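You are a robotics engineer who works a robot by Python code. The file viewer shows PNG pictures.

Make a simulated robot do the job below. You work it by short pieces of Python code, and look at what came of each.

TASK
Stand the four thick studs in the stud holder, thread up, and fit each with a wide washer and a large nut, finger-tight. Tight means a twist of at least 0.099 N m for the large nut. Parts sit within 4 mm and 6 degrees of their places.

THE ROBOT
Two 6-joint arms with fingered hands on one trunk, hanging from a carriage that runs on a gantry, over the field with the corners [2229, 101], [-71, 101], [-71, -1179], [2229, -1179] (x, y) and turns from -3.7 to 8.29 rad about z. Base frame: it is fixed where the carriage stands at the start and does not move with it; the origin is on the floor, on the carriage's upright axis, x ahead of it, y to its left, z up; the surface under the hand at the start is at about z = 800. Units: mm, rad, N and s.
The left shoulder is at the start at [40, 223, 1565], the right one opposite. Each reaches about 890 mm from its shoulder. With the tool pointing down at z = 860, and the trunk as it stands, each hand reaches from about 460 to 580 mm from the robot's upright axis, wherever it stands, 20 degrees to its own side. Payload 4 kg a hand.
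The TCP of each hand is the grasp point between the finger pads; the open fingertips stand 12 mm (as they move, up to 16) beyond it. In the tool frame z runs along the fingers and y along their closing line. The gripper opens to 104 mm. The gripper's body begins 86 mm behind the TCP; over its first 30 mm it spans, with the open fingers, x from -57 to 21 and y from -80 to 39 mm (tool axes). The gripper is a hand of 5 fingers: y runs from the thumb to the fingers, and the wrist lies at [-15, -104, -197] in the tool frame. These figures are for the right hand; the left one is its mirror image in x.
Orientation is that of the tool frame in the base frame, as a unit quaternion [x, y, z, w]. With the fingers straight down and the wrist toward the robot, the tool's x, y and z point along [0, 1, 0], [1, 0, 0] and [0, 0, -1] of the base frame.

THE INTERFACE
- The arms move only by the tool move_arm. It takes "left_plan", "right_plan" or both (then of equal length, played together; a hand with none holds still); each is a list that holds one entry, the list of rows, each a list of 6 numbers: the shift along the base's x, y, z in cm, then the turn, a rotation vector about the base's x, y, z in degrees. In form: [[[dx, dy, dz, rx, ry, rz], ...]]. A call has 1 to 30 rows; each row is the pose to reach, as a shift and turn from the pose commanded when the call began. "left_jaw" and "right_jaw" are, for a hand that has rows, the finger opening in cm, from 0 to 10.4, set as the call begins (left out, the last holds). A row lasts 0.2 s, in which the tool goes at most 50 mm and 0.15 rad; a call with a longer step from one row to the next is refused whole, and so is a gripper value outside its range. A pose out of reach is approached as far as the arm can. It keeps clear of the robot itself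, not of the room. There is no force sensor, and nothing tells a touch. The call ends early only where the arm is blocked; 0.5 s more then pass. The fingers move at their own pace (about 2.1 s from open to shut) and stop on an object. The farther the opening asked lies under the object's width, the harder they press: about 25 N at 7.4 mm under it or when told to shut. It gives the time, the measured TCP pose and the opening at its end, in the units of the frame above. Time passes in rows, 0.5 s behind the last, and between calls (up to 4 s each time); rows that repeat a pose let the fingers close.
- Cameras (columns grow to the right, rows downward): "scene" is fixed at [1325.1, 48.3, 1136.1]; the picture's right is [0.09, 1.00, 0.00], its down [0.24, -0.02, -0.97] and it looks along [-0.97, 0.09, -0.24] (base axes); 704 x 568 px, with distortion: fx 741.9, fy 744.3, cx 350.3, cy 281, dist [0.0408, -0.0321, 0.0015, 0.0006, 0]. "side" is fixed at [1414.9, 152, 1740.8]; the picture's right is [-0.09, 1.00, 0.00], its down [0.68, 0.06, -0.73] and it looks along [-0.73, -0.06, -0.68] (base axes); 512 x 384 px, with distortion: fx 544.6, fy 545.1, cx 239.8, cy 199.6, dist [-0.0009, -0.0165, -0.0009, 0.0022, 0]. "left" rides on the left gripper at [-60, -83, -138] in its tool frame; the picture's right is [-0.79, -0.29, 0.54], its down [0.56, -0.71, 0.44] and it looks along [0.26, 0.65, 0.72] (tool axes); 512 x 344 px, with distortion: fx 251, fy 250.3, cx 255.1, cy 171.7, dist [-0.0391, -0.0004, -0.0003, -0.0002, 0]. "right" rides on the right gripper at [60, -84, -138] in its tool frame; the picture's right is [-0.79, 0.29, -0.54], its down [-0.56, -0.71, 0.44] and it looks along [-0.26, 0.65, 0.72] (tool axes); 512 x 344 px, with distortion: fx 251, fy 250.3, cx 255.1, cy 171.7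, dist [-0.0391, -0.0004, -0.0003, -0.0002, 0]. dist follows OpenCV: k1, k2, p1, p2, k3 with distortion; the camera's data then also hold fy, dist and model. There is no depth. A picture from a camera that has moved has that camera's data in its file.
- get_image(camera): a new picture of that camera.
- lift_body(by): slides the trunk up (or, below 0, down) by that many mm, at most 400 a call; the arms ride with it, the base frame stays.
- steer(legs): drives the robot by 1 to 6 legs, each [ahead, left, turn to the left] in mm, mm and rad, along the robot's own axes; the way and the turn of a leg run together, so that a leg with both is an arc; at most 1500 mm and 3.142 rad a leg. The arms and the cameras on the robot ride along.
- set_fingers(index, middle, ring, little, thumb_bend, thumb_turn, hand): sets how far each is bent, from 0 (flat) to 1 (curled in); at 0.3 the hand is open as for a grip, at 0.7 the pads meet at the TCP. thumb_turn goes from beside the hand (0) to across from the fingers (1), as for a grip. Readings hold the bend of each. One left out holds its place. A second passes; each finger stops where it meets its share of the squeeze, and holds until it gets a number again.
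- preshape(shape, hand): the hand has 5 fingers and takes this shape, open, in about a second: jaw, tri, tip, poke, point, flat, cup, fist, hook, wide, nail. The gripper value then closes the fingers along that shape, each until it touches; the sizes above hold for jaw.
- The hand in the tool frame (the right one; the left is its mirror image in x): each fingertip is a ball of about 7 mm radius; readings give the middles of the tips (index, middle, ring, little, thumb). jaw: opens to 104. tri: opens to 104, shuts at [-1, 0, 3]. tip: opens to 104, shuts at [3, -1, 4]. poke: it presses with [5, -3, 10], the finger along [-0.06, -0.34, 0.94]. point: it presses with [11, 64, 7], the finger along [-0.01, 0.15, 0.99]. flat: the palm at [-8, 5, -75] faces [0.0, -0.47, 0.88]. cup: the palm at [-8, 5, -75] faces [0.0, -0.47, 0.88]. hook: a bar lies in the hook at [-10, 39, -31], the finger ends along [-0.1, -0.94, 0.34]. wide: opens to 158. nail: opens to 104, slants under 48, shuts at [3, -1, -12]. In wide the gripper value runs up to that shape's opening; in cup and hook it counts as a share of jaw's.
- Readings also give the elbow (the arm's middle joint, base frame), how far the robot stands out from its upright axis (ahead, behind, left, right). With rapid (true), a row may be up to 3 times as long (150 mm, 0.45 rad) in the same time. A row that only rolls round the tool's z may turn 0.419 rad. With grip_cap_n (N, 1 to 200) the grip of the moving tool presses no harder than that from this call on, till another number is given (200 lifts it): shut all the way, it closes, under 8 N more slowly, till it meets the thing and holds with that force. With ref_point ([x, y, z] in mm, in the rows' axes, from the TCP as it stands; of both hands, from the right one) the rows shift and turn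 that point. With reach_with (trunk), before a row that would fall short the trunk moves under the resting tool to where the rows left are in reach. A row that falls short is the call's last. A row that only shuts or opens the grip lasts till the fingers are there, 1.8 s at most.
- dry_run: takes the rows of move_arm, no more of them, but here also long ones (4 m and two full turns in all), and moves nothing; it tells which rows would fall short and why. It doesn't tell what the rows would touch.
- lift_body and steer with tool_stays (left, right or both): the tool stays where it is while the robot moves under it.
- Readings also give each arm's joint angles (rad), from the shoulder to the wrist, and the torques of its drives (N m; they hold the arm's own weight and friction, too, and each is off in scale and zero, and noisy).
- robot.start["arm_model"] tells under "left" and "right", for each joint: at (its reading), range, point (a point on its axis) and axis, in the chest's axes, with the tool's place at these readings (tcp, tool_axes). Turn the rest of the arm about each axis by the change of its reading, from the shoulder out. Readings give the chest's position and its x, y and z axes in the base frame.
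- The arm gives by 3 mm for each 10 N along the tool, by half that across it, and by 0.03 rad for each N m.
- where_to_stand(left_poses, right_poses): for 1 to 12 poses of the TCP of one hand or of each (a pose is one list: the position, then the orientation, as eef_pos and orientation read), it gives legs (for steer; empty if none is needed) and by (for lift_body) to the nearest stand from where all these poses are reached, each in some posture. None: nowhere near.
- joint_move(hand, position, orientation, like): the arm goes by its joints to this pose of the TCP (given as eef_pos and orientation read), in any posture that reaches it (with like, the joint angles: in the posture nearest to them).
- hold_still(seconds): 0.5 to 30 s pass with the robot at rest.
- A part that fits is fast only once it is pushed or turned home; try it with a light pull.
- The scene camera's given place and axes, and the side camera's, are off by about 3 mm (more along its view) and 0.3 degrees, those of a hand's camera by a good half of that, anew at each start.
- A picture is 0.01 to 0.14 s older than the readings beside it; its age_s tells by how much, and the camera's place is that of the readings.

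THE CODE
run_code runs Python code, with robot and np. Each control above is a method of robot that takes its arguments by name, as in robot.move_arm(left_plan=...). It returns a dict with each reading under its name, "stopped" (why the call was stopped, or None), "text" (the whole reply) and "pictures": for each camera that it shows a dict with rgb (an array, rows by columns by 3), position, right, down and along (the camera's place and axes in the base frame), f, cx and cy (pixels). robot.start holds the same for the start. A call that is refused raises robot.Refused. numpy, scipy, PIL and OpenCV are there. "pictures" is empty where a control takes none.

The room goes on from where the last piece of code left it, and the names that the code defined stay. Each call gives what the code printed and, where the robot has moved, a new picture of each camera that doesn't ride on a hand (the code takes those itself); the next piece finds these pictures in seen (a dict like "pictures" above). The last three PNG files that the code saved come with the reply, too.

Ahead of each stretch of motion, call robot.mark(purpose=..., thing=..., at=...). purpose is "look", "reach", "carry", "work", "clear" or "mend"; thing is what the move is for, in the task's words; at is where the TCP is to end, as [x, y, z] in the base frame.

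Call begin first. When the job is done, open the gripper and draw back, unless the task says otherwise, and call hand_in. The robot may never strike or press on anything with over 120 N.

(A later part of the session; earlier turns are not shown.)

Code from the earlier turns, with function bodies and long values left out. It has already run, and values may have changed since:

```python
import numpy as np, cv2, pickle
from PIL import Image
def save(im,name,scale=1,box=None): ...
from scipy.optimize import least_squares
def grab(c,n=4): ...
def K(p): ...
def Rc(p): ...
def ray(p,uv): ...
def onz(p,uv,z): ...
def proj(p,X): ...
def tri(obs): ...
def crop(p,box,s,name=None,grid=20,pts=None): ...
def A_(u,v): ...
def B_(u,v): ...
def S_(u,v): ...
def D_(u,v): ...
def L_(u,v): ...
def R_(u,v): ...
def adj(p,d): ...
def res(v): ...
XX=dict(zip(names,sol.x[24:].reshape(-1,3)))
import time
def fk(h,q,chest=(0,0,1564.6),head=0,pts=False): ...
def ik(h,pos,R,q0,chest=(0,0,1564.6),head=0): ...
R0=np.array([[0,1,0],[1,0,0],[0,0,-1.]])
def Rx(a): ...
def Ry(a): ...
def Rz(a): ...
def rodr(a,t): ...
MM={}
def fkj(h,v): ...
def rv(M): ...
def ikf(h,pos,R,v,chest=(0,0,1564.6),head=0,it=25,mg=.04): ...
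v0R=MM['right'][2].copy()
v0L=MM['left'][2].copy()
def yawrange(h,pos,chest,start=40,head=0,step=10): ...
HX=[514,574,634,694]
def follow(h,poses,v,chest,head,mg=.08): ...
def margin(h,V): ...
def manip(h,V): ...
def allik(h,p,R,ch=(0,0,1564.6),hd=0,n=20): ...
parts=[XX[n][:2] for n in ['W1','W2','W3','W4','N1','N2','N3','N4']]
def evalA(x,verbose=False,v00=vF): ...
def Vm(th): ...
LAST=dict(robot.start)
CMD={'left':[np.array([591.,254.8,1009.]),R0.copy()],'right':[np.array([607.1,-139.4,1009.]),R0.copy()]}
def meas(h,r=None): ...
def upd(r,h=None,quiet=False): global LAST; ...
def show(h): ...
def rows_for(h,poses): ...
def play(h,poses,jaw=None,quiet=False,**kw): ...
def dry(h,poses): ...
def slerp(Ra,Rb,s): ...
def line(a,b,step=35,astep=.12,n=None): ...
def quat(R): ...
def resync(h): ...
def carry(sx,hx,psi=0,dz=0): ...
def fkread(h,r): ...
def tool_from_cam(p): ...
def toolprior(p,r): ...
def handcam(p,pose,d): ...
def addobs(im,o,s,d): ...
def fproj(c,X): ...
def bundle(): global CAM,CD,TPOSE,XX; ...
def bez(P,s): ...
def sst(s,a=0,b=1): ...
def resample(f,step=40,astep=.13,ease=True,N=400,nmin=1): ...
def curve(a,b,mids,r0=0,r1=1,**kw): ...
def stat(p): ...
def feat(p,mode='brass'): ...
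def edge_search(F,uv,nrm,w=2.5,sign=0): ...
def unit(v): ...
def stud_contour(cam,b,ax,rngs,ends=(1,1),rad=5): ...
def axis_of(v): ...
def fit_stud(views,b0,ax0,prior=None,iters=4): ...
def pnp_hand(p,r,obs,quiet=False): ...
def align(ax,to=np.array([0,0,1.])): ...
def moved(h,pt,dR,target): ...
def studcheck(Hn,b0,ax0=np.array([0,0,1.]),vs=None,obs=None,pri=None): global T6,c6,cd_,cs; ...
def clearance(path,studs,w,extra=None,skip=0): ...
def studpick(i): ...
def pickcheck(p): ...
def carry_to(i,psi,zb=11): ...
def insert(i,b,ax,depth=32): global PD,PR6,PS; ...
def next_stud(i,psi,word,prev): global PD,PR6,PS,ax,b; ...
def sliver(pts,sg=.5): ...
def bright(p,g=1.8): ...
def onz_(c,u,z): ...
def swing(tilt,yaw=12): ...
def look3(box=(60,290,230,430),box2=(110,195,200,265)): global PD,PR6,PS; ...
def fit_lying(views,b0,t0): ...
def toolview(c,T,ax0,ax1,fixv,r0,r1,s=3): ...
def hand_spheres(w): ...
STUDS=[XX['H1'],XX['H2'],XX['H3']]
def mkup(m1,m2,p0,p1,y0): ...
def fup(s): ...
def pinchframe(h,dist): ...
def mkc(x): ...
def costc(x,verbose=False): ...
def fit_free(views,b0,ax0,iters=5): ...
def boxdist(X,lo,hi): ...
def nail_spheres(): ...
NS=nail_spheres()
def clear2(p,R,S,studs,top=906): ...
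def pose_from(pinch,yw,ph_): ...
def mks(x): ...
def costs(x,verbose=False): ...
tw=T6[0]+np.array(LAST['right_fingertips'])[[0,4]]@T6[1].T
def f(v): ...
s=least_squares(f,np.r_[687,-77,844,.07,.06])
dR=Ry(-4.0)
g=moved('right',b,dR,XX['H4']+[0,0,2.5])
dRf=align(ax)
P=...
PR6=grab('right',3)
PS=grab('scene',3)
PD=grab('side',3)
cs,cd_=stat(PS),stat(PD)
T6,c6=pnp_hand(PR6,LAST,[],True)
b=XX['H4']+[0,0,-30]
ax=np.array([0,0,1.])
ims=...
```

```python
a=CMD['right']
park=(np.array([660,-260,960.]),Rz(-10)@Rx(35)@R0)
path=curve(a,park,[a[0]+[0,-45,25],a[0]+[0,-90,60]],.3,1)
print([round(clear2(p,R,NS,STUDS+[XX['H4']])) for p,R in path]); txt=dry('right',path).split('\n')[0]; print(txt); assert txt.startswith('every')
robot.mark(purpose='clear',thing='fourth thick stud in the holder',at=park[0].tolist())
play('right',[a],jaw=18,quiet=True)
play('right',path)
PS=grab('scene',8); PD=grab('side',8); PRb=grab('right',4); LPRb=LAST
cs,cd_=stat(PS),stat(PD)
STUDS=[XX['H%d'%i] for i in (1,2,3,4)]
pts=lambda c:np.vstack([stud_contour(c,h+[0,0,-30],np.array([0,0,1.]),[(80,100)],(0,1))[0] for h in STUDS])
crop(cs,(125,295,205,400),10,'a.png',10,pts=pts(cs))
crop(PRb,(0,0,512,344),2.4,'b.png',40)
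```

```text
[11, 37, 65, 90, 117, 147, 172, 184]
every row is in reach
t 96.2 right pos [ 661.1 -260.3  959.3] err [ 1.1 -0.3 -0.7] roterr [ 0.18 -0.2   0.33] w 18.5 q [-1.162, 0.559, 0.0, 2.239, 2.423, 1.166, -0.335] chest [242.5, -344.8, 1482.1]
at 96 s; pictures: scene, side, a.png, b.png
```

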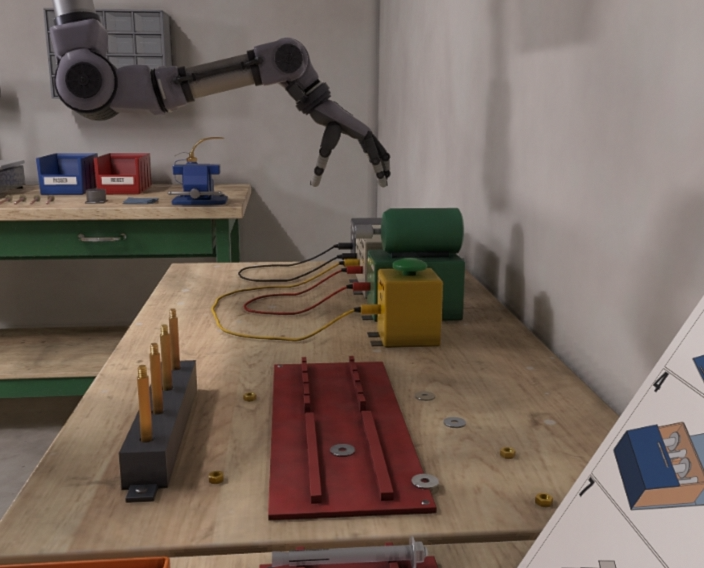

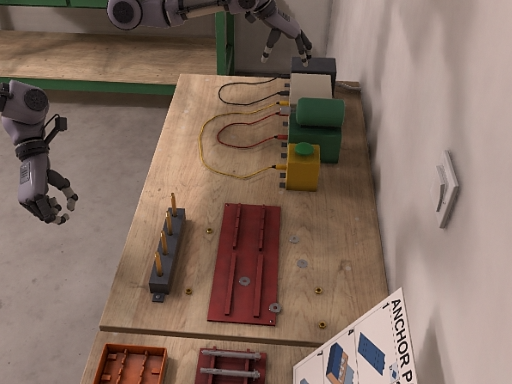

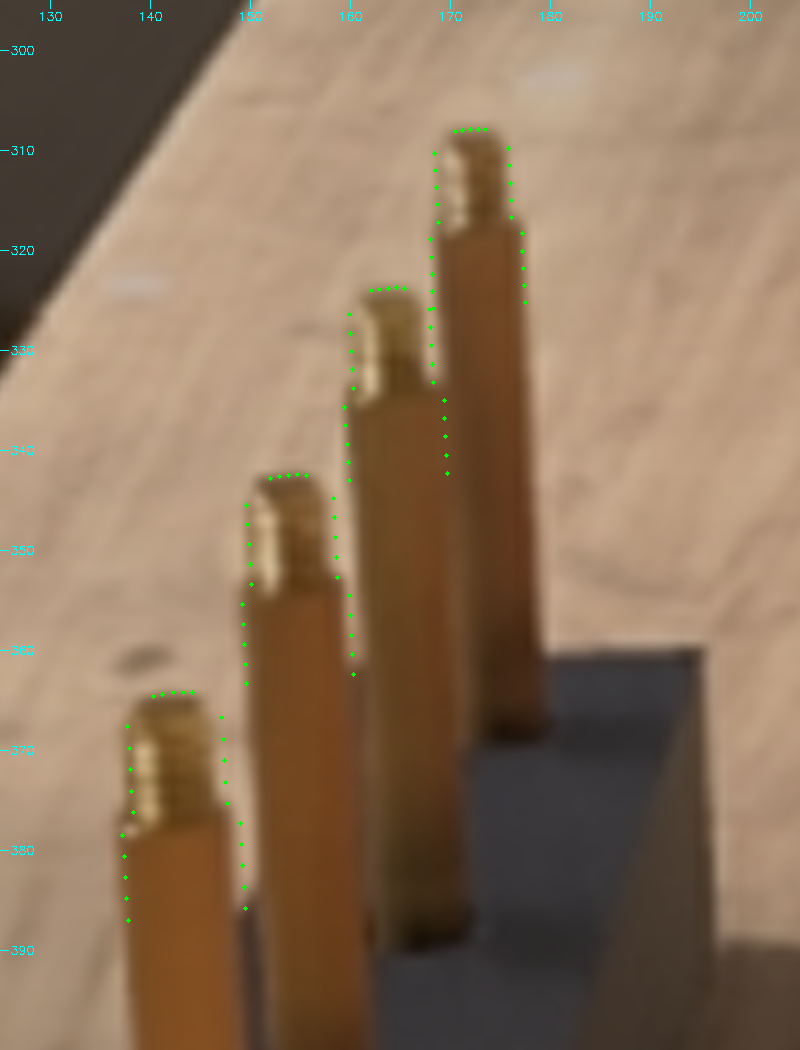

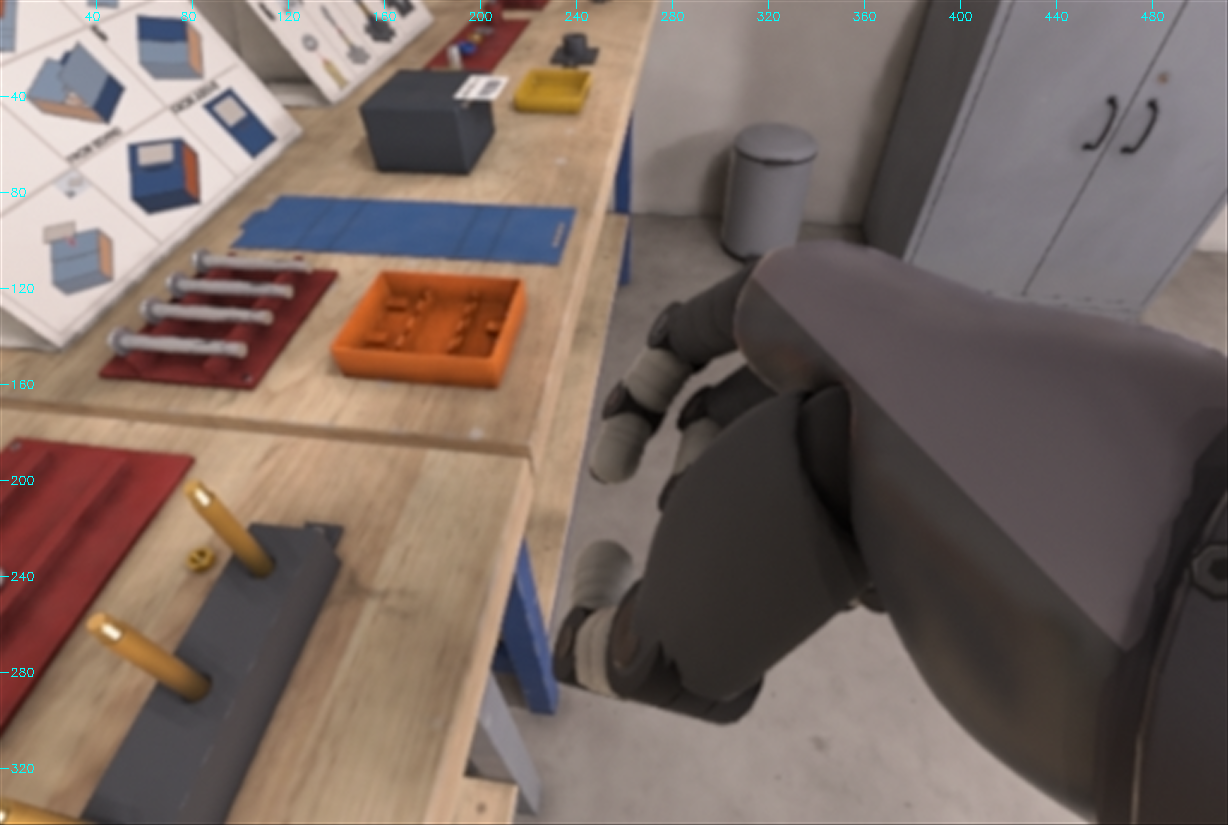

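```python
MM['left'][3][1,0]=-0.17
def yr2(h,pos,ch,hd,start,step=10):
    v,e=ikf(h,pos,Rz(start)@R0,MM[h][2],ch,np.radians(hd),60)
    if e>1: return None
    out=[];mn=1e9
    for sg in(-1,1):
        w=v.copy();a=start
        while abs(a-start)<300:
            w2,e=ikf(h,pos,Rz(a+sg*step)@R0,w,ch,np.radians(hd),15,.06)
            if e>1 or np.abs(w2-w).max()>.42 or w2[2]<.45: break
            w=w2;a+=sg*step
        out.append(a)
    return out
res2=[];t=time.time()
for hd_ in (-75,-60,-45,-30,-15):
  for cz in (1560,1520,1480):
    for sx in range(250,501,40):
      for sy in range(-80,201,40):
        c=np.array([sx,sy,0])-Rz(hd_)@np.array([40,223,0]); chs=np.array([c[0],c[1],cz])
        if chs[0]<-71 or chs[1]>101: continue
        ok=True
        for p in [parts[7],parts[3],parts[5]]:
            if not any((lambda r:r[1]<1 and r[0][2]>.4)(ikf('left',(p[0],p[1],795),Rz(y)@R0,v0L,chs,np.radians(hd_),40,.06)) for y in (0,30,-30,60)): ok=False;break
        if not ok: continue
        yr=[]
        for hx in (HX[0],HX[3]):
            yr.append(yr2('left',(hx,-80,895),chs,hd_,hd_-30))
            if yr[-1] is None or yr[-1][1]-yr[-1][0]<200: break
        else: res2.append((min(y[1]-y[0] for y in yr),hd_,np.round(chs).tolist(),yr))
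print(time.time()-t,len(res2))
for r in sorted(res2,reverse=True)[:25]: print(r)
```

```text
24.57872247695923 11
(280, -75, [104.0, 101.0, 1520.0], [[-215, 75], [-165, 115]])
(270, -60, [77.0, -37.0, 1480.0], [[-190, 80], [-200, 120]])
(270, -75, [104.0, 101.0, 1480.0], [[-205, 65], [-215, 105]])
(270, -75, [64.0, 101.0, 1480.0], [[-205, 65], [-155, 115]])
(210, -60, [117.0, -77.0, 1480.0], [[-190, 20], [-200, 90]])
(210, -60, [37.0, 43.0, 1480.0], [[-180, 80], [-130, 80]])
(210, -75, [24.0, 101.0, 1480.0], [[-205, 65], [-125, 85]])
(200, -45, [184.0, -209.0, 1480.0], [[-185, 15], [-185, 95]])
(200, -60, [77.0, 3.0, 1480.0], [[-180, 20], [-180, 120]])
(200, -75, [184.0, 61.0, 1560.0], [[-235, -35], [-225, 95]])
(200, -75, [144.0, 61.0, 1520.0], [[-215, -15], [-225, 95]])
at 96 s; pictures: none, as the robot has not moved
```

```python
for dz in (690,650,610,570):
    print('dz',dz,' x=',list(range(150,551,50)))
    for y in (300,350,400,450,500,550,600):
        row=[]
        for x in range(150,551,50):
            r_=yr2('left',(x,y,1564.6-dz),np.array([0,0,1564.6]),0,-30)
            row.append('    -    ' if r_ is None else '%4d,%4d'%tuple(r_))
        print(y,' | '.join(row))
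print()
for dz in (725,685,645):
    print('pick dz',dz)
    for y in (250,350,450,550,650,750):
        row=[]
        for x in range(-50,551,100):
            ok=[yw for yw in range(-90,181,15) if (lambda r:r[1]<1 and r[0][2]>.35)(ikf('left',(x,y,1564.6-dz),Rz(yw)@R0,v0L,np.array([0,0,1564.6]),0,40,.05))]
            row.append('    -    ' if not ok else '%4d,%4d'%(min(ok),max(ok)))
        print(y,' | '.join(row))
```

```text
dz 690  x= [150, 200, 250, 300, 350, 400, 450, 500, 550]
300 -160, -10 | -160,   0 | -160,  60 | -160,  60 | -160,  60 | -100,  70 |  -80,  80 |  -50,  60 |     -    
350 -160, -10 | -160,   0 | -160, 160 | -160, 160 | -130, 160 |  -90, 130 |  -60,  90 |  -40,  60 |     -    
400 -160, -10 | -160,   0 | -150,   0 | -150, 170 | -100, 160 |  -70, 120 |  -50,  90 |  -30,  10 |     -    
450 -150, -10 | -150, -10 | -150,   0 | -110, 180 |  -70, 140 |  -50, 110 |  -30,  90 |     -     |     -    
500 -140, -10 | -140, -10 |  -90, -10 |  -70,   0 |  -50, 130 |  -30, 100 |     -     |     -     |     -    
550  -90,   0 |  -60, -10 |  -50,   0 |  -40,   0 |     -     |     -     |     -     |     -     |     -    
600  -30,  10 |  -30,   0 |     -     |     -     |     -     |     -     |     -     |     -     |     -    
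dz 650  x= [150, 200, 250, 300, 350, 400, 450, 500, 550]
300 -160,   0 | -150,  50 | -150,  50 | -160,  50 | -160,  50 | -160,  50 | -100,  60 |  -70,  70 |  -50,  60
350 -160,   0 | -160, 160 | -160, 170 | -160, 170 | -160, 170 | -130, 160 |  -90, 120 |  -60,  90 |  -40,  60
400 -160, -10 | -160, 170 | -160, 170 | -160, 170 | -150, 170 | -100, 150 |  -70, 120 |  -50,  90 |     -    
450 -160, -20 | -160, -10 | -150, 170 | -150, 170 | -110, 180 |  -80, 140 |  -50, 110 |  -30,  80 |     -    
500 -150, -20 | -150, -20 | -150, -10 | -120, 180 |  -70, 160 |  -50, 130 |  -30, 100 |     -     |     -    
550 -140, -10 | -140, -10 |  -90, -10 |  -60,   0 |  -50, 140 |  -30, 120 |     -     |     -     |     -    
600  -70,   0 |  -60,   0 |  -40,   0 |  -30,   0 |     -     |     -     |     -     |     -     |     -    
dz 610  x= [150, 200, 250, 300, 350, 400, 450, 500, 550]
300 -140,  40 | -130,  40 | -130,  40 | -130,  40 | -130,  40 | -160,  50 | -130,  50 |  -90,  60 |  -70,  80
350 -150, 150 | -140, 150 | -130, 150 | -130, 150 | -130, 160 | -160, 170 | -110, 150 |  -80, 110 |  -50,  80
400 -160, -10 | -150, 150 | -140, 150 | -140, 150 | -140, 160 | -150, 170 |  -90, 140 |  -70, 110 |  -40,  80
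450 -170, -30 | -160, -20 | -150, 160 | -140, 160 | -150, 170 | -110, 170 |  -70, 130 |  -50, 100 |  -30,  80
500 -160, -20 | -160, -30 | -150, -20 | -150, 180 | -110, 180 |  -80, 150 |  -50, 120 |  -30, 100 |     -    
550 -150, -10 | -150, -20 | -140, -20 | -100, -10 |  -70, 170 |  -50, 140 |  -30, 110 |     -     |     -    
600 -140, -10 | -130, -10 |  -70, -10 |  -60, -10 |  -40, 150 |  -30, 120 |     -     |     -     |     -    
dz 570  x= [150, 200, 250, 300, 350, 400, 450, 500, 550]
300 -130,  30 | -130,  30 | -120,  30 | -120,  30 | -120,  40 | -120,  40 | -140,  40 | -110,  50 |  -80,  60
350 -140, 140 | -130, 130 | -130, 130 | -120, 130 | -120, 130 | -120, 140 | -160, 170 | -100, 130 |  -70, 100
400 -150, 140 | -140, 130 | -130, 130 | -130, 130 | -120, 140 | -130, 150 | -120, 170 |  -80, 130 |  -60, 100
450     -     |  -30, -30 | -140, 140 | -130, 140 | -120, 140 | -150, 170 |  -90, 160 |  -70, 120 |  -40,  90
500     -     | -150, -30 | -140, -30 | -130, 140 | -140, 160 | -100, 180 |  -70, 140 |  -50, 110 |  -30,  90
550 -250, -20 | -160, -20 | -150, -20 | -140, -20 | -100, 190 |  -70, 160 |  -50, 130 |  -30, 100 |     -    
600 -260, -10 | -140, -20 | -140, -10 |  -80, -10 |  -60, 170 |  -40, 140 |  -30, 120 |     -     |     -    

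pick dz 725
250  -90,  60 |  -90,  45 |  -90,  45 |  -90,  30 |  -90,  30 |  -60,  45 |     -    
350  -90, 165 |  -90, 165 |  -90, 165 |  -90, 165 |  -90, 135 |  -45,  75 |     -    
450  -90, 165 |  -90, 165 |  -90, 165 |  -90, 165 |  -45, 120 |    0,  60 |     -    
550   15, 165 |  -30, 165 |  -30, 165 |  -15, 135 |    0,  90 |     -     |     -    
650   90, 165 |   45, 150 |   30, 135 |   30,  90 |     -     |     -     |     -    
750     -     |     -     |     -     |     -     |     -     |     -     |     -    
pick dz 685
250  -90,  60 |  -90,  45 |  -90,  30 |  -90,  15 |  -90,  15 |  -90,  30 |  -30,  30
350  -90, 165 |  -90, 165 |  -90, 165 |  -90, 165 |  -90, 165 |  -60, 105 |  -15,  30
450  -90, 165 |  -90, 165 |  -90, 165 |  -90, 165 |  -75, 150 |  -30,  90 |     -    
550  -90, 165 |  -90, 165 |  -90, 165 |  -60, 165 |  -30, 120 |   15,  60 |     -    
650   30, 165 |   15, 165 |    0, 165 |    0, 120 |   30,  75 |     -     |     -    
750  105, 135 |   90, 120 |   60,  90 |     -     |     -     |     -     |     -    
pick dz 645
250  -90, -75 |  -90,  30 |  -90,  15 |  -90,   0 |  -90,   0 |  -90,  15 |  -60,  30
350  -90, 165 |  -90, 165 |  -90, 165 |  -90, 165 |  -90, 165 |  -90, 120 |  -45,  60
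450  -90, 150 |  -90, 165 |  -90, 165 |  -90, 165 |  -90, 165 |  -60, 120 |  -15,  60
550  -90, 150 |  -90, 165 |  -90, 165 |  -90, 165 |  -45, 150 |  -15,  90 |     -    
650   15, 165 |    0, 165 |  -30, 165 |  -15, 150 |    0, 105 |     -     |     -    
750   90, 165 |   45, 150 |   30, 135 |   45, 105 |     -     |     -     |     -
at 96 s; pictures: none, as the robot has not moved
```

```python
MM['right'][3][1,0]=-0.17
def pickrange(pos,chs,hd_):
    return [yw for yw in range(-90,271,15) if (lambda r:r[1]<1 and r[0][2]>.35 and r[0][4]<0)(ikf('right',pos,Rz(yw)@R0,v0R,chs,np.radians(hd_),40,.05))]
for hd_ in (90,80):
 for cz in (1482,1505):
  for cy in (-180,-210,-240):
    for cxs,hs,ps in ((165,(0,1),('W4','W3','N2','N3')),(285,(2,3),('W1','W2','N1','N4'))):
        chs=np.array([cxs,cy+(0 if hd_==90 else 70),cz])
        pr=[pickrange((XX[n][0],XX[n][1],795),chs,hd_) for n in ps]
        print(hd_,chs,[yr2('right',(HX[i],-80,893),chs,hd_,hd_+30) for i in hs],[(n,(min(p),max(p)) if p else None) for n,p in zip(ps,pr)])
```

```text
90 [ 165 -180 1482] [[120, 240], None] [('W4', (-45, 180)), ('W3', (-30, 150)), ('N2', (-75, 255)), ('N3', (0, 105))]
90 [ 285 -180 1482] [[120, 240], None] [('W1', (-75, 240)), ('W2', (-60, 165)), ('N1', (-75, 240)), ('N4', (0, 105))]
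90 [ 165 -210 1482] [[-60, 240], [120, 120]] [('W4', (-30, 165)), ('W3', (-15, 135)), ('N2', (-75, 255)), ('N3', (30, 90))]
90 [ 285 -210 1482] [[-60, 240], [120, 120]] [('W1', (-75, 240)), ('W2', (-45, 150)), ('N1', (-75, 240)), ('N4', (15, 105))]
90 [ 165 -240 1482] [[-50, 230], [100, 240]] [('W4', (-15, 150)), ('W3', (0, 120)), ('N2', (-75, 240)), ('N3', None)]
90 [ 285 -240 1482] [[-50, 230], [100, 240]] [('W1', (-75, 225)), ('W2', (-30, 135)), ('N1', (-75, 240)), ('N4', (60, 75))]
90 [ 165 -180 1505] [[100, 250], [120, 260]] [('W4', (-30, 165)), ('W3', (-15, 135)), ('N2', (-75, 240)), ('N3', (30, 90))]
90 [ 285 -180 1505] [[100, 250], [120, 260]] [('W1', (-75, 240)), ('W2', (-45, 150)), ('N1', (-75, 240)), ('N4', (30, 90))]
90 [ 165 -210 1505] [[90, 240], [110, 260]] [('W4', (-15, 150)), ('W3', (0, 120)), ('N2', (-75, 240)), ('N3', None)]
90 [ 285 -210 1505] [[90, 240], [110, 260]] [('W1', (-75, 210)), ('W2', (-30, 135)), ('N1', (-75, 240)), ('N4', (60, 75))]
90 [ 165 -240 1505] [[-60, 240], [100, 250]] [('W4', (0, 135)), ('W3', (30, 105)), ('N2', (-75, 240)), ('N3', None)]
90 [ 285 -240 1505] [[-60, 240], [100, 250]] [('W1', (-60, 180)), ('W2', (0, 120)), ('N1', (-75, 240)), ('N4', None)]
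80 [ 165 -110 1482] [None, None] [('W4', (-75, 210)), ('W3', (-45, 165)), ('N2', (-75, 240)), ('N3', (-15, 105))]
80 [ 285 -110 1482] [None, None] [('W1', (-90, 270)), ('W2', (-90, 270)), ('N1', (-90, 270)), ('N4', (-15, 120))]
80 [ 165 -140 1482] [[10, 230], [100, 240]] [('W4', (-45, 180)), ('W3', (-30, 150)), ('N2', (-75, 240)), ('N3', (0, 105))]
80 [ 285 -140 1482] [[10, 230], [100, 240]] [('W1', (-75, 240)), ('W2', (-60, 165)), ('N1', (-90, 270)), ('N4', (0, 105))]
80 [ 165 -170 1482] [[20, 220], [-60, 230]] [('W4', (0, 165)), ('W3', (-15, 135)), ('N2', (-75, 240)), ('N3', (30, 90))]
80 [ 285 -170 1482] [[20, 220], [-60, 230]] [('W1', (-75, 240)), ('W2', (-45, 150)), ('N1', (-90, 270)), ('N4', (15, 105))]
80 [ 165 -110 1505] [[90, 240], [110, 250]] [('W4', (-45, 180)), ('W3', (-30, 135)), ('N2', (-75, 240)), ('N3', (15, 105))]
80 [ 285 -110 1505] [[90, 240], [110, 250]] [('W1', (-75, 240)), ('W2', (-60, 165)), ('N1', (-90, 270)), ('N4', (0, 105))]
80 [ 165 -140 1505] [[80, 230], [90, 240]] [('W4', (-30, 165)), ('W3', (-15, 135)), ('N2', (-75, 240)), ('N3', (30, 90))]
80 [ 285 -140 1505] [[80, 230], [90, 240]] [('W1', (-75, 240)), ('W2', (-45, 150)), ('N1', (-90, 270)), ('N4', (15, 105))]
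80 [ 165 -170 1505] [[10, 220], [-70, 230]] [('W4', (-15, 150)), ('W3', (0, 120)), ('N2', (-75, 240)), ('N3', None)]
80 [ 285 -170 1505] [[10, 220], [-70, 230]] [('W1', (-75, 210)), ('W2', (-30, 135)), ('N1', (-90, 270)), ('N4', (60, 75))]
at 96 s; pictures: none, as the robot has not moved
```

```python
def sweep(pos,ch_,yaws):
    v,e=ikf('right',pos,Rz(0)@R0,v0R,ch_,0,60)
    out={}
    for seq in ([y for y in yaws if y>=0],[y for y in yaws[::-1] if y<0]):
        w=v.copy()
        for y in seq:
            w,e=ikf('right',pos,Rz(y)@R0,w,ch_,0,25,.03)
            if e>1: break
            out[y]=w.copy()
    return out
yaws=list(range(-180,181,10)); R_=[]
for dz in (590,610,630,650,670):
  for x in range(220,421,25):
    for y in range(-340,-461,-20):
        o=sweep((x,y,1564.6-dz),np.array([0,0,1564.6]),yaws); ks=sorted(o)
        if len(ks)<32: continue
        V=np.array([o[k] for k in ks]); sp=np.abs(np.diff(V,axis=0)).max(1)/np.radians(10)
        bst=min((sp[i:i+31].max(),ks[i]) for i in range(len(ks)-31))
        R_.append((round(float(bst[0]),2),bst[1],(ks[0],ks[-1]),dz,x,y,round(float(np.abs(V[:,4]).min()),2),round(float(V[:,1].min()),2),round(float(V[:,2].min()),2)))
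for r in sorted(R_)[:25]: print(r)
```

```text
(1.29, -170, (-170, 160), 590, 420, -340, 0.83, -0.08, 0.77)
(1.3, -170, (-170, 140), 590, 395, -360, 0.8, -0.04, 0.95)
(1.31, -170, (-170, 160), 590, 420, -360, 0.82, -0.04, 0.71)
(1.34, -170, (-170, 150), 590, 395, -380, 0.78, 0.0, 0.89)
(1.34, -170, (-170, 160), 590, 420, -380, 0.8, 0.0, 0.64)
(1.37, -170, (-170, 150), 610, 370, -340, 0.74, -0.09, 1.0)
(1.38, -170, (-170, 160), 610, 395, -340, 0.76, -0.08, 0.84)
(1.39, -170, (-170, 150), 590, 420, -400, 0.78, 0.04, 0.54)
(1.39, -170, (-170, 160), 590, 395, -400, 0.76, 0.05, 0.81)
(1.39, -170, (-170, 160), 610, 370, -360, 0.73, -0.04, 0.97)
(1.39, -170, (-170, 160), 610, 420, -340, 0.77, -0.08, 0.59)
(1.4, -170, (-170, 160), 610, 395, -360, 0.75, -0.04, 0.79)
(1.41, -170, (-170, 160), 610, 420, -360, 0.76, -0.04, 0.49)
(1.42, -170, (-170, 160), 610, 395, -380, 0.73, 0.0, 0.73)
(1.43, -170, (-170, 150), 610, 420, -380, 0.75, 0.0, 0.29)
(1.43, -170, (-170, 160), 610, 370, -380, 0.71, 0.0, 0.93)
(1.44, -180, (-180, 150), 590, 420, -420, 0.76, 0.08, 0.24)
(1.44, -170, (-170, 150), 610, 345, -380, 0.68, 0.0, 1.09)
(1.45, -170, (-170, 150), 590, 395, -420, 0.73, 0.09, 0.74)
(1.47, -170, (-170, 150), 610, 395, -400, 0.71, 0.04, 0.65)
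(1.48, -170, (-170, 160), 610, 370, -400, 0.68, 0.05, 0.87)
(1.49, -170, (-170, 150), 590, 370, -420, 0.7, 0.09, 0.94)
(1.5, -170, (-170, 150), 610, 345, -400, 0.65, 0.05, 1.04)
(1.5, -170, (-170, 160), 630, 345, -340, 0.66, -0.09, 1.03)
(1.5, -170, (-170, 160), 630, 370, -340, 0.68, -0.08, 0.88)
at 96 s; pictures: none, as the robot has not moved
```

```python
def pickL(pos,chs,hd_):
    ok=[]
    for yw in range(-120,181,15):
        v,e=ikf('left',pos,Rz(yw)@R0,v0L,chs,np.radians(hd_),50,.05)
        if e<1 and v[2]>.4 and v[4]<0: ok.append(yw)
    return (min(ok),max(ok)) if ok else None
def standfor(i,hd_,cz,rel=(385,365)):
    c=STUDS[i][:2]-Rz(hd_)[:2,:2]@np.array(rel); return np.array([c[0],c[1],cz])
for hd_ in (-45,-52,-58):
    for cz in (1482,1497):
        print('heading',hd_,cz)
        for i,ps in ((3,('W2','N4')),(2,('W1','N1','N3')),(1,('W3','N3','N1')),(0,('W4','N2'))):
            chs=standfor(i,hd_,cz,(385+(1497-cz),365))
            print('  ',chs.round(),yr2('left',STUDS[i]*[1,1,0]+[0,0,893],chs,hd_,hd_-30),[(n,pickL((XX[n][0],XX[n][1],795+(6 if n in('W1','W2') else 0)),chs,hd_)) for n in ps])
```

```text
heading -45 1482
   [ 153.  -55. 1482.] [-185, 115] [('W2', (-90, 120)), ('N4', (-30, 90))]
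   [  93.  -55. 1482.] [-185, 115] [('W1', (-105, 120)), ('N1', (-90, 60)), ('N3', (-45, 105))]
   [  33.  -55. 1482.] [-185, 115] [('W3', (-75, 120)), ('N3', (-15, 75)), ('N1', (-60, 30))]
   [ -27.  -56. 1482.] [-185, 115] [('W4', (-75, 120)), ('N2', (-120, 105))]
heading -45 1497
   [ 164.  -66. 1497.] [-195, 125] [('W2', (-75, 105)), ('N4', (-30, 90))]
   [ 104.  -66. 1497.] [-195, 125] [('W1', (-90, 105)), ('N1', (-90, 60)), ('N3', (-45, 105))]
   [  44.  -66. 1497.] [-195, 125] [('W3', (-60, 105)), ('N3', (-15, 60)), ('N1', (-45, 30))]
   [ -17.  -66. 1497.] [-195, 125] [('W4', (-75, 120)), ('N2', (-120, 105))]
heading -52 1482
   [ 160.   10. 1482.] [-192, 108] [('W2', (-105, 120)), ('N4', (-60, 105))]
   [ 100.   10. 1482.] [-192, 108] [('W1', (-120, 120)), ('N1', (-105, 60)), ('N3', (-75, 120))]
   [  40.   10. 1482.] [-192, 108] [('W3', (-90, 120)), ('N3', (-45, 90)), ('N1', (-60, 30))]
   [ -20.   10. 1482.] [-192, 108] [('W4', (-120, 120)), ('N2', (-120, 105))]
heading -52 1497
   [ 169.   -1. 1497.] [-202, 118] [('W2', (-105, 120)), ('N4', (-45, 105))]
   [ 109.   -2. 1497.] [-202, 118] [('W1', (-120, 120)), ('N1', (-90, 60)), ('N3', (-60, 120))]
   [  49.   -1. 1497.] [-202, 118] [('W3', (-90, 120)), ('N3', (-30, 75)), ('N1', (-60, 30))]
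   [ -11.   -2. 1497.] [-202, 118] [('W4', (-105, 120)), ('N2', (-120, 105))]
heading -58 1482
   [ 172.   66. 1482.] [-198, 102] [('W2', (-120, 120)), ('N4', (-75, 120))]
   [ 112.   66. 1482.] [-198, 102] [('W1', (-120, 120)), ('N1', (-105, 60)), ('N3', (-105, 120))]
   [  52.   66. 1482.] [-198, 102] [('W3', (-120, 120)), ('N3', (-60, 105)), ('N1', (-75, 30))]
   [  -8.   65. 1482.] [-198, 102] [('W4', (-120, 180)), ('N2', (-120, 105))]
heading -58 1497
   [ 180.   53. 1497.] [-208, 112] [('W2', (-120, 120)), ('N4', (-75, 120))]
   [ 120.   53. 1497.] [-208, 112] [('W1', (-120, 120)), ('N1', (-105, 60)), ('N3', (-90, 120))]
   [  60.   53. 1497.] [-208, 112] [('W3', (-120, 120)), ('N3', (-60, 90)), ('N1', (-75, 30))]
   [   0.   53. 1497.] [-208, 112] [('W4', (-120, 180)), ('N2', (-120, 105))]
at 96 s; pictures: none, as the robot has not moved
```

```python
print('motor centre',tri([(cs,np.array([382.,230])),(cd_,np.array([296.,112]))]))
HD=-48; CZ=1497
def leg_to(xy,hd_new):
    c=np.array(LAST['chest position'][:2]); axs_=np.array(LAST['chest axes']); h0=np.arctan2(axs_[0,1],axs_[0,0])
    th=np.radians(hd_new)-h0; d=Rz(-np.degrees(h0))[:2,:2]@(np.array(xy[:2])-c)
    al=np.linalg.solve(Vm(th),d); return [float(al[0]),float(al[1]),float(th)],c,h0
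st=standfor(3,HD,CZ); leg,c,h0=leg_to(st,HD); print(st,leg)
for s in np.linspace(0,1,11):
    cc=c+Rz(np.degrees(h0))[:2,:2]@(Vm(leg[2]*s)@np.array(leg[:2])*s); H=Rz(np.degrees(h0+leg[2]*s))[:2,:2]
    print(round(s,1),cc.round(),'L',(cc+H@[501,206]).round(),'Lfing',(cc+H@[575,250]).round(),'R',(cc+H@[85,-418]).round())
print(LAST['left_eef_pos'],LAST['stands out'],LAST['right_elbow'])
```

```text
motor centre (array([208.07, 194.83, 938.29]), [array([0.1, 0. ]), array([-0.2, -0.1])])
[ 165.    -38.24 1497.  ] [47.32473356256086, 404.67532785090276, -2.4035544094182164]
0.0 [ 242. -345.] L [ 39. 157.] Lfing [ -5. 231.] R [ 661. -262.]
0.1 [ 203. -335.] L [125. 201.] Lfing [100. 283.] R [ 629. -354.]
0.2 [ 167. -316.] L [219. 223.] Lfing [214. 309.] R [ 576. -436.]
0.3 [ 137. -289.] L [315. 222.] Lfing [331. 307.] R [ 506. -503.]
0.4 [ 113. -256.] L [408. 198.] Lfing [444. 276.] R [ 421. -552.]
0.5 [  99. -218.] L [494. 153.] Lfing [547. 220.] R [ 327. -578.]
0.6 [  94. -178.] L [565.  88.] Lfing [633. 141.] R [ 229. -582.]
0.7 [  98. -137.] L [620.   9.] Lfing [698.  44.] R [ 134. -562.]
0.8 [112. -99.] L [654. -81.] Lfing [738. -66.] R [  46. -521.]
0.9 [135. -66.] L [ 665. -177.] Lfing [ 751. -182.] R [ -30. -459.]
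1.0 [165. -38.] L [ 653. -273.] Lfing [ 736. -298.] R [ -89. -381.]
[37.1, 158.0, 992.6] [579.0, 294.0, 288.0, 480.0] [648.6, -562.7, 1339.9]
at 96 s; pictures: none, as the robot has not moved
```

```python
robot.mark(purpose='reach',thing='wide washer',at=[float(XX['W2'][0]),float(XX['W2'][1]),801.])
upd(robot.lift_body(by=15))
r=robot.steer(legs=[leg]); upd(r); print(r['text'][-420:])
PL1=grab('left',4); LPL1=LAST
r=robot.preshape(shape='nail',hand='left'); upd(r); resync('left'); resync('right'); show('left'); print(LAST['left_fingertips'])
PL2=grab('left',4); LPL2=LAST
T,c=pnp_hand(PL2,LAST,[],True)
crop(PL2,(0,0,512,344),2.4,'a.png',40,pts=fproj(c,[XX[n] for n in XX if n[0]!='S']))
```

```text
0.557, 0.0, 2.239, 2.423, 1.166, -0.337]
right_joint torques: [-4.98, 3.56, -0.16, 7.19, -0.29, 0.49, 0.13]
right_elbow: [-286.0, -151.5, 1356.7]
trunk travel left (down, up): [-671.0, 129.0]
robot x, y, heading: [160.8, -34.3, -0.812]
stands out: [579.0, 294.0, 288.0, 479.0]
chest position: [158.8, -35.1, 1497.5]
chest axes: [[0.6827, -0.7307, -0.0001], [0.7307, 0.6827, 0.0001], [0.0, -0.0001, 1.0]]
cut short: leg 1
t 104.2 left pos [ 653.7 -261.6 1007.2] err [0. 0. 0.] roterr [0. 0. 0.] w 98.8 q [0.066, -0.201, 0.0, 1.744, -0.183, -1.162, -0.037] chest [158.8, -35.1, 1497.5]
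[[-10.6, 57.3, 3.1], [10.0, -4.8, -45.3], [25.2, -7.8, -52.3], [42.0, -10.2, -57.0], [0.3, -58.8, 2.0]]
at 104 s; pictures: scene, side, a.png
```

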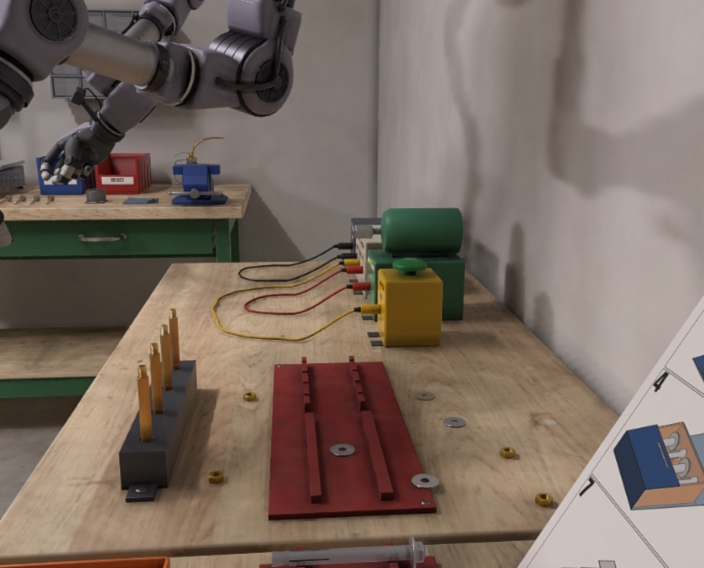

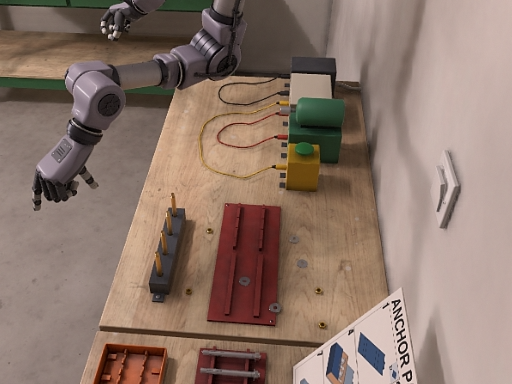

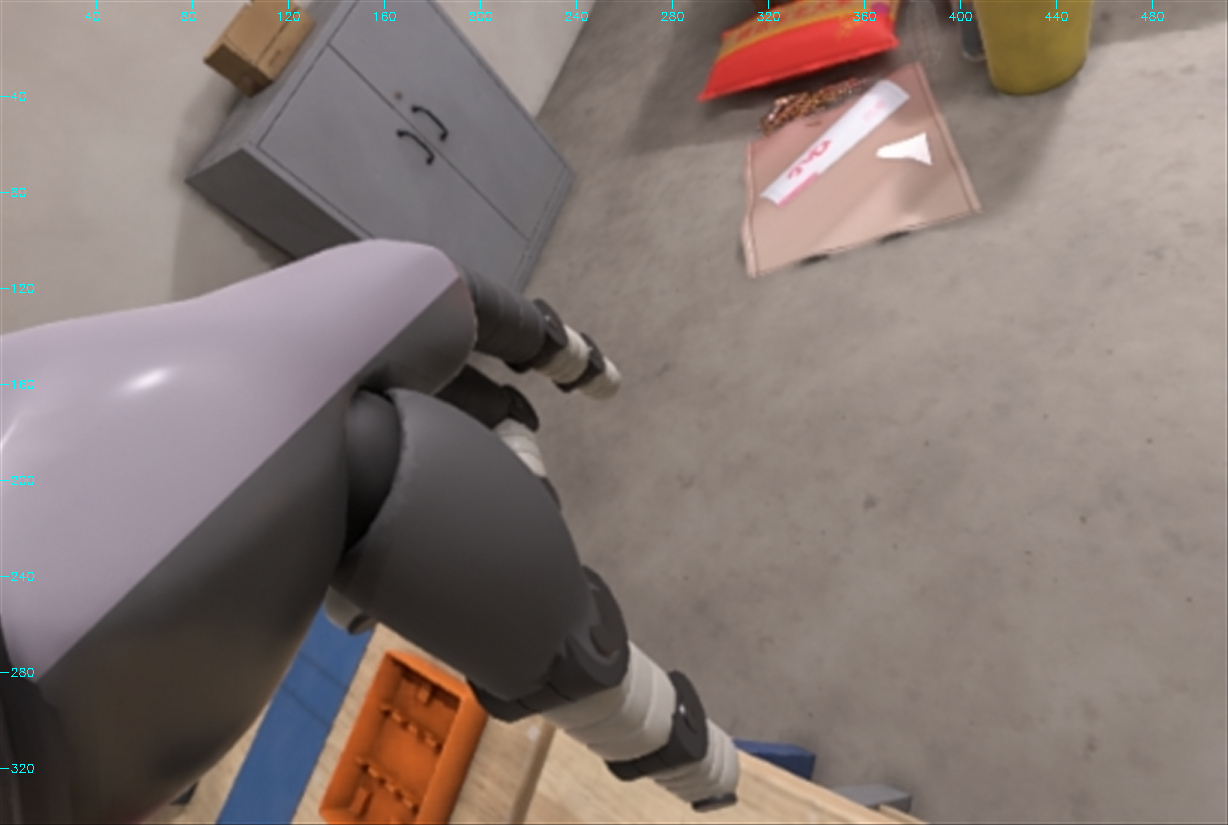

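```python
PFW=pinchframe('left',36); PFN=pinchframe('left',25); ptl=np.array([-3.2,-1.5,-12.6])
def lp(pinch,yaw,PF_=None,pt=None):
    R=Rz(yaw)@R0@(PFW if PF_ is None else PF_); return (np.array(pinch,float)-R@(ptl if pt is None else pt),R)
def toolyaw(R): return np.degrees(np.arctan2(R[1,1],R[0,1]))
print(toolyaw(lp([0,0,0],0)[1]),toolyaw(lp([0,0,0],0,PFN)[1]))
top=STUDS[3]*[1,1,0]+[0,0,906]
I3=np.eye(3)
for ys in (list(range(-40,141,10)),list(range(-40,-221,-10))):
    print(dry('left',[lp(top+[0,0,40],-47,I3)]+[lp(top,y,I3) for y in ys]).split('\n')[0], ys[-6:],len(ys)+1)
a=CMD['left']; hov=lp([XX['W2'][0],XX['W2'][1],840],0)
path=curve(a,hov,[a[0]+[10,120,-10],hov[0]+[0,-100,130],hov[0]+[0,0,45]],0,.85)
NSL=NS*[-1,1,1,1]
print([round(clear2(p,R,NSL,STUDS)) for p,R in path],dry('left',path+[lp([XX['W2'][0],XX['W2'][1],813],0)]).split('\n')[0])
```

```text
9.594068226860461 13.88654036262899
left hand would fall short: row 20 (row 20: joint 6 at its end (1 is at the shoulder); short by 1.0 mm and 0.192 rad; no clear posture reaches the last pose from here; it does with the tool turned by [-0.175, -0.192, 0.0] rad about the base axes; with reach_with the robot looks for a place from which the rows are in reach) [90, 100, 110, 120, 130, 140] 20
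left hand would fall short: row 20 (row 20: joint 6 at its end (1 is at the shoulder); short by 2.0 mm and 0.105 rad; no clear posture reaches the last pose from here; it does with the tool turned by [-0.175, -0.192, 0.0] rad about the base axes; with reach_with the robot looks for a place from which the rows are in reach) [-170, -180, -190, -200, -210, -220] 20
[171, 147, 122, 103, 87, 73, 65, 68, 80, 98, 119, 104, 90, 73, 52, 39, 25] every row is in reach
at 104 s; pictures: scene, side
```

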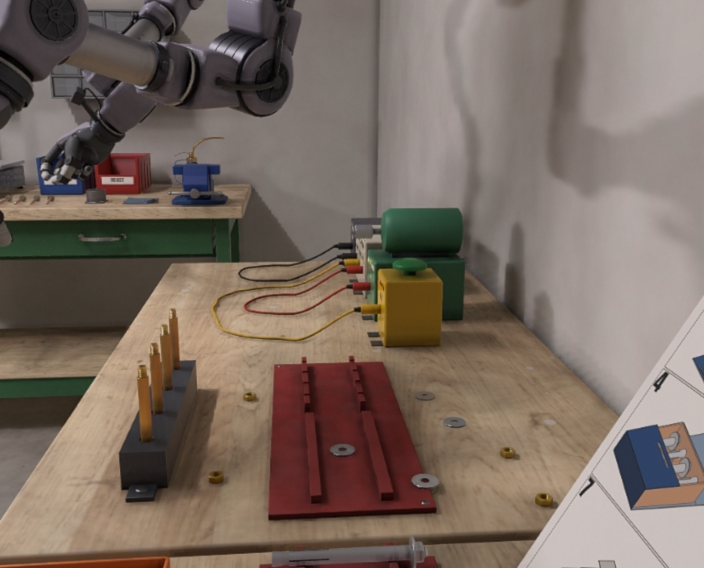

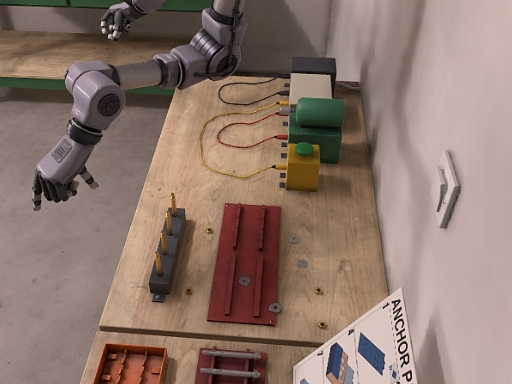

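```python
hov=lp([XX['W2'][0],XX['W2'][1],833],0)
path=curve(a,hov,[a[0]+[10,120,-20],hov[0]+[0,-100,110],hov[0]+[0,0,45]],0,.85)
robot.mark(purpose='reach',thing='wide washer',at=(hov[0]-[0,0,20]).tolist())
play('left',path,jaw=34); print(LAST['left_fingertips'])
def shots(n=3):
    global PH,PS,PD,cs,cd_,TH_,ch_,RD
    PH=grab('left',n); PS=grab('scene',n); PD=grab('side',n); cs,cd_=stat(PS),stat(PD); RD=LAST
    TH_,ch_=pnp_hand(PH,LAST,[],True)
def tipsw(T=None):
    T=T or TH_; return T[0]+np.array(LAST['left_fingertips'])[[0,4]]@T[1].T
shots(4); PL3=PH; LPL3=LAST; PS3=PS
print(TH_[0]-CMD['left'][0],tipsw())
crop(PH,(130,60,450,344),3.5,'a.png',20,pts=np.vstack([fproj(ch_,[XX[n] for n in XX if n[0]!='S']),fproj(ch_,tipsw())]))
crop(bright(PS,1.2),(370,400,480,520),8,'b.png',10,pts=fproj(cs,tipsw()))
crop(bright(PD,1.2),(245,265,305,335),12,'c.png',10,pts=fproj(cd_,tipsw()))
```

```text
t 108.1 left pos [738.6 170.7 821.6] err [0.61 0.12 1.2 ] roterr [-0.09  0.07 -0.1 ] w 35.3 q [-0.415, 0.471, 0.0, 1.213, -0.34, -0.546, 1.513] chest [158.8, -35.1, 1497.5]
[[-8.2, 22.6, -12.4], [9.1, -4.2, -46.9], [25.4, -7.8, -56.3], [42.3, -10.7, -61.9], [-1.2, -24.9, -13.5]]
[-0.2  -0.66  0.88] [[761.46 165.58 833.65]
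 [713.46 164.7  834.84]]
at 108 s; pictures: scene, side, a.png, b.png, c.png
```

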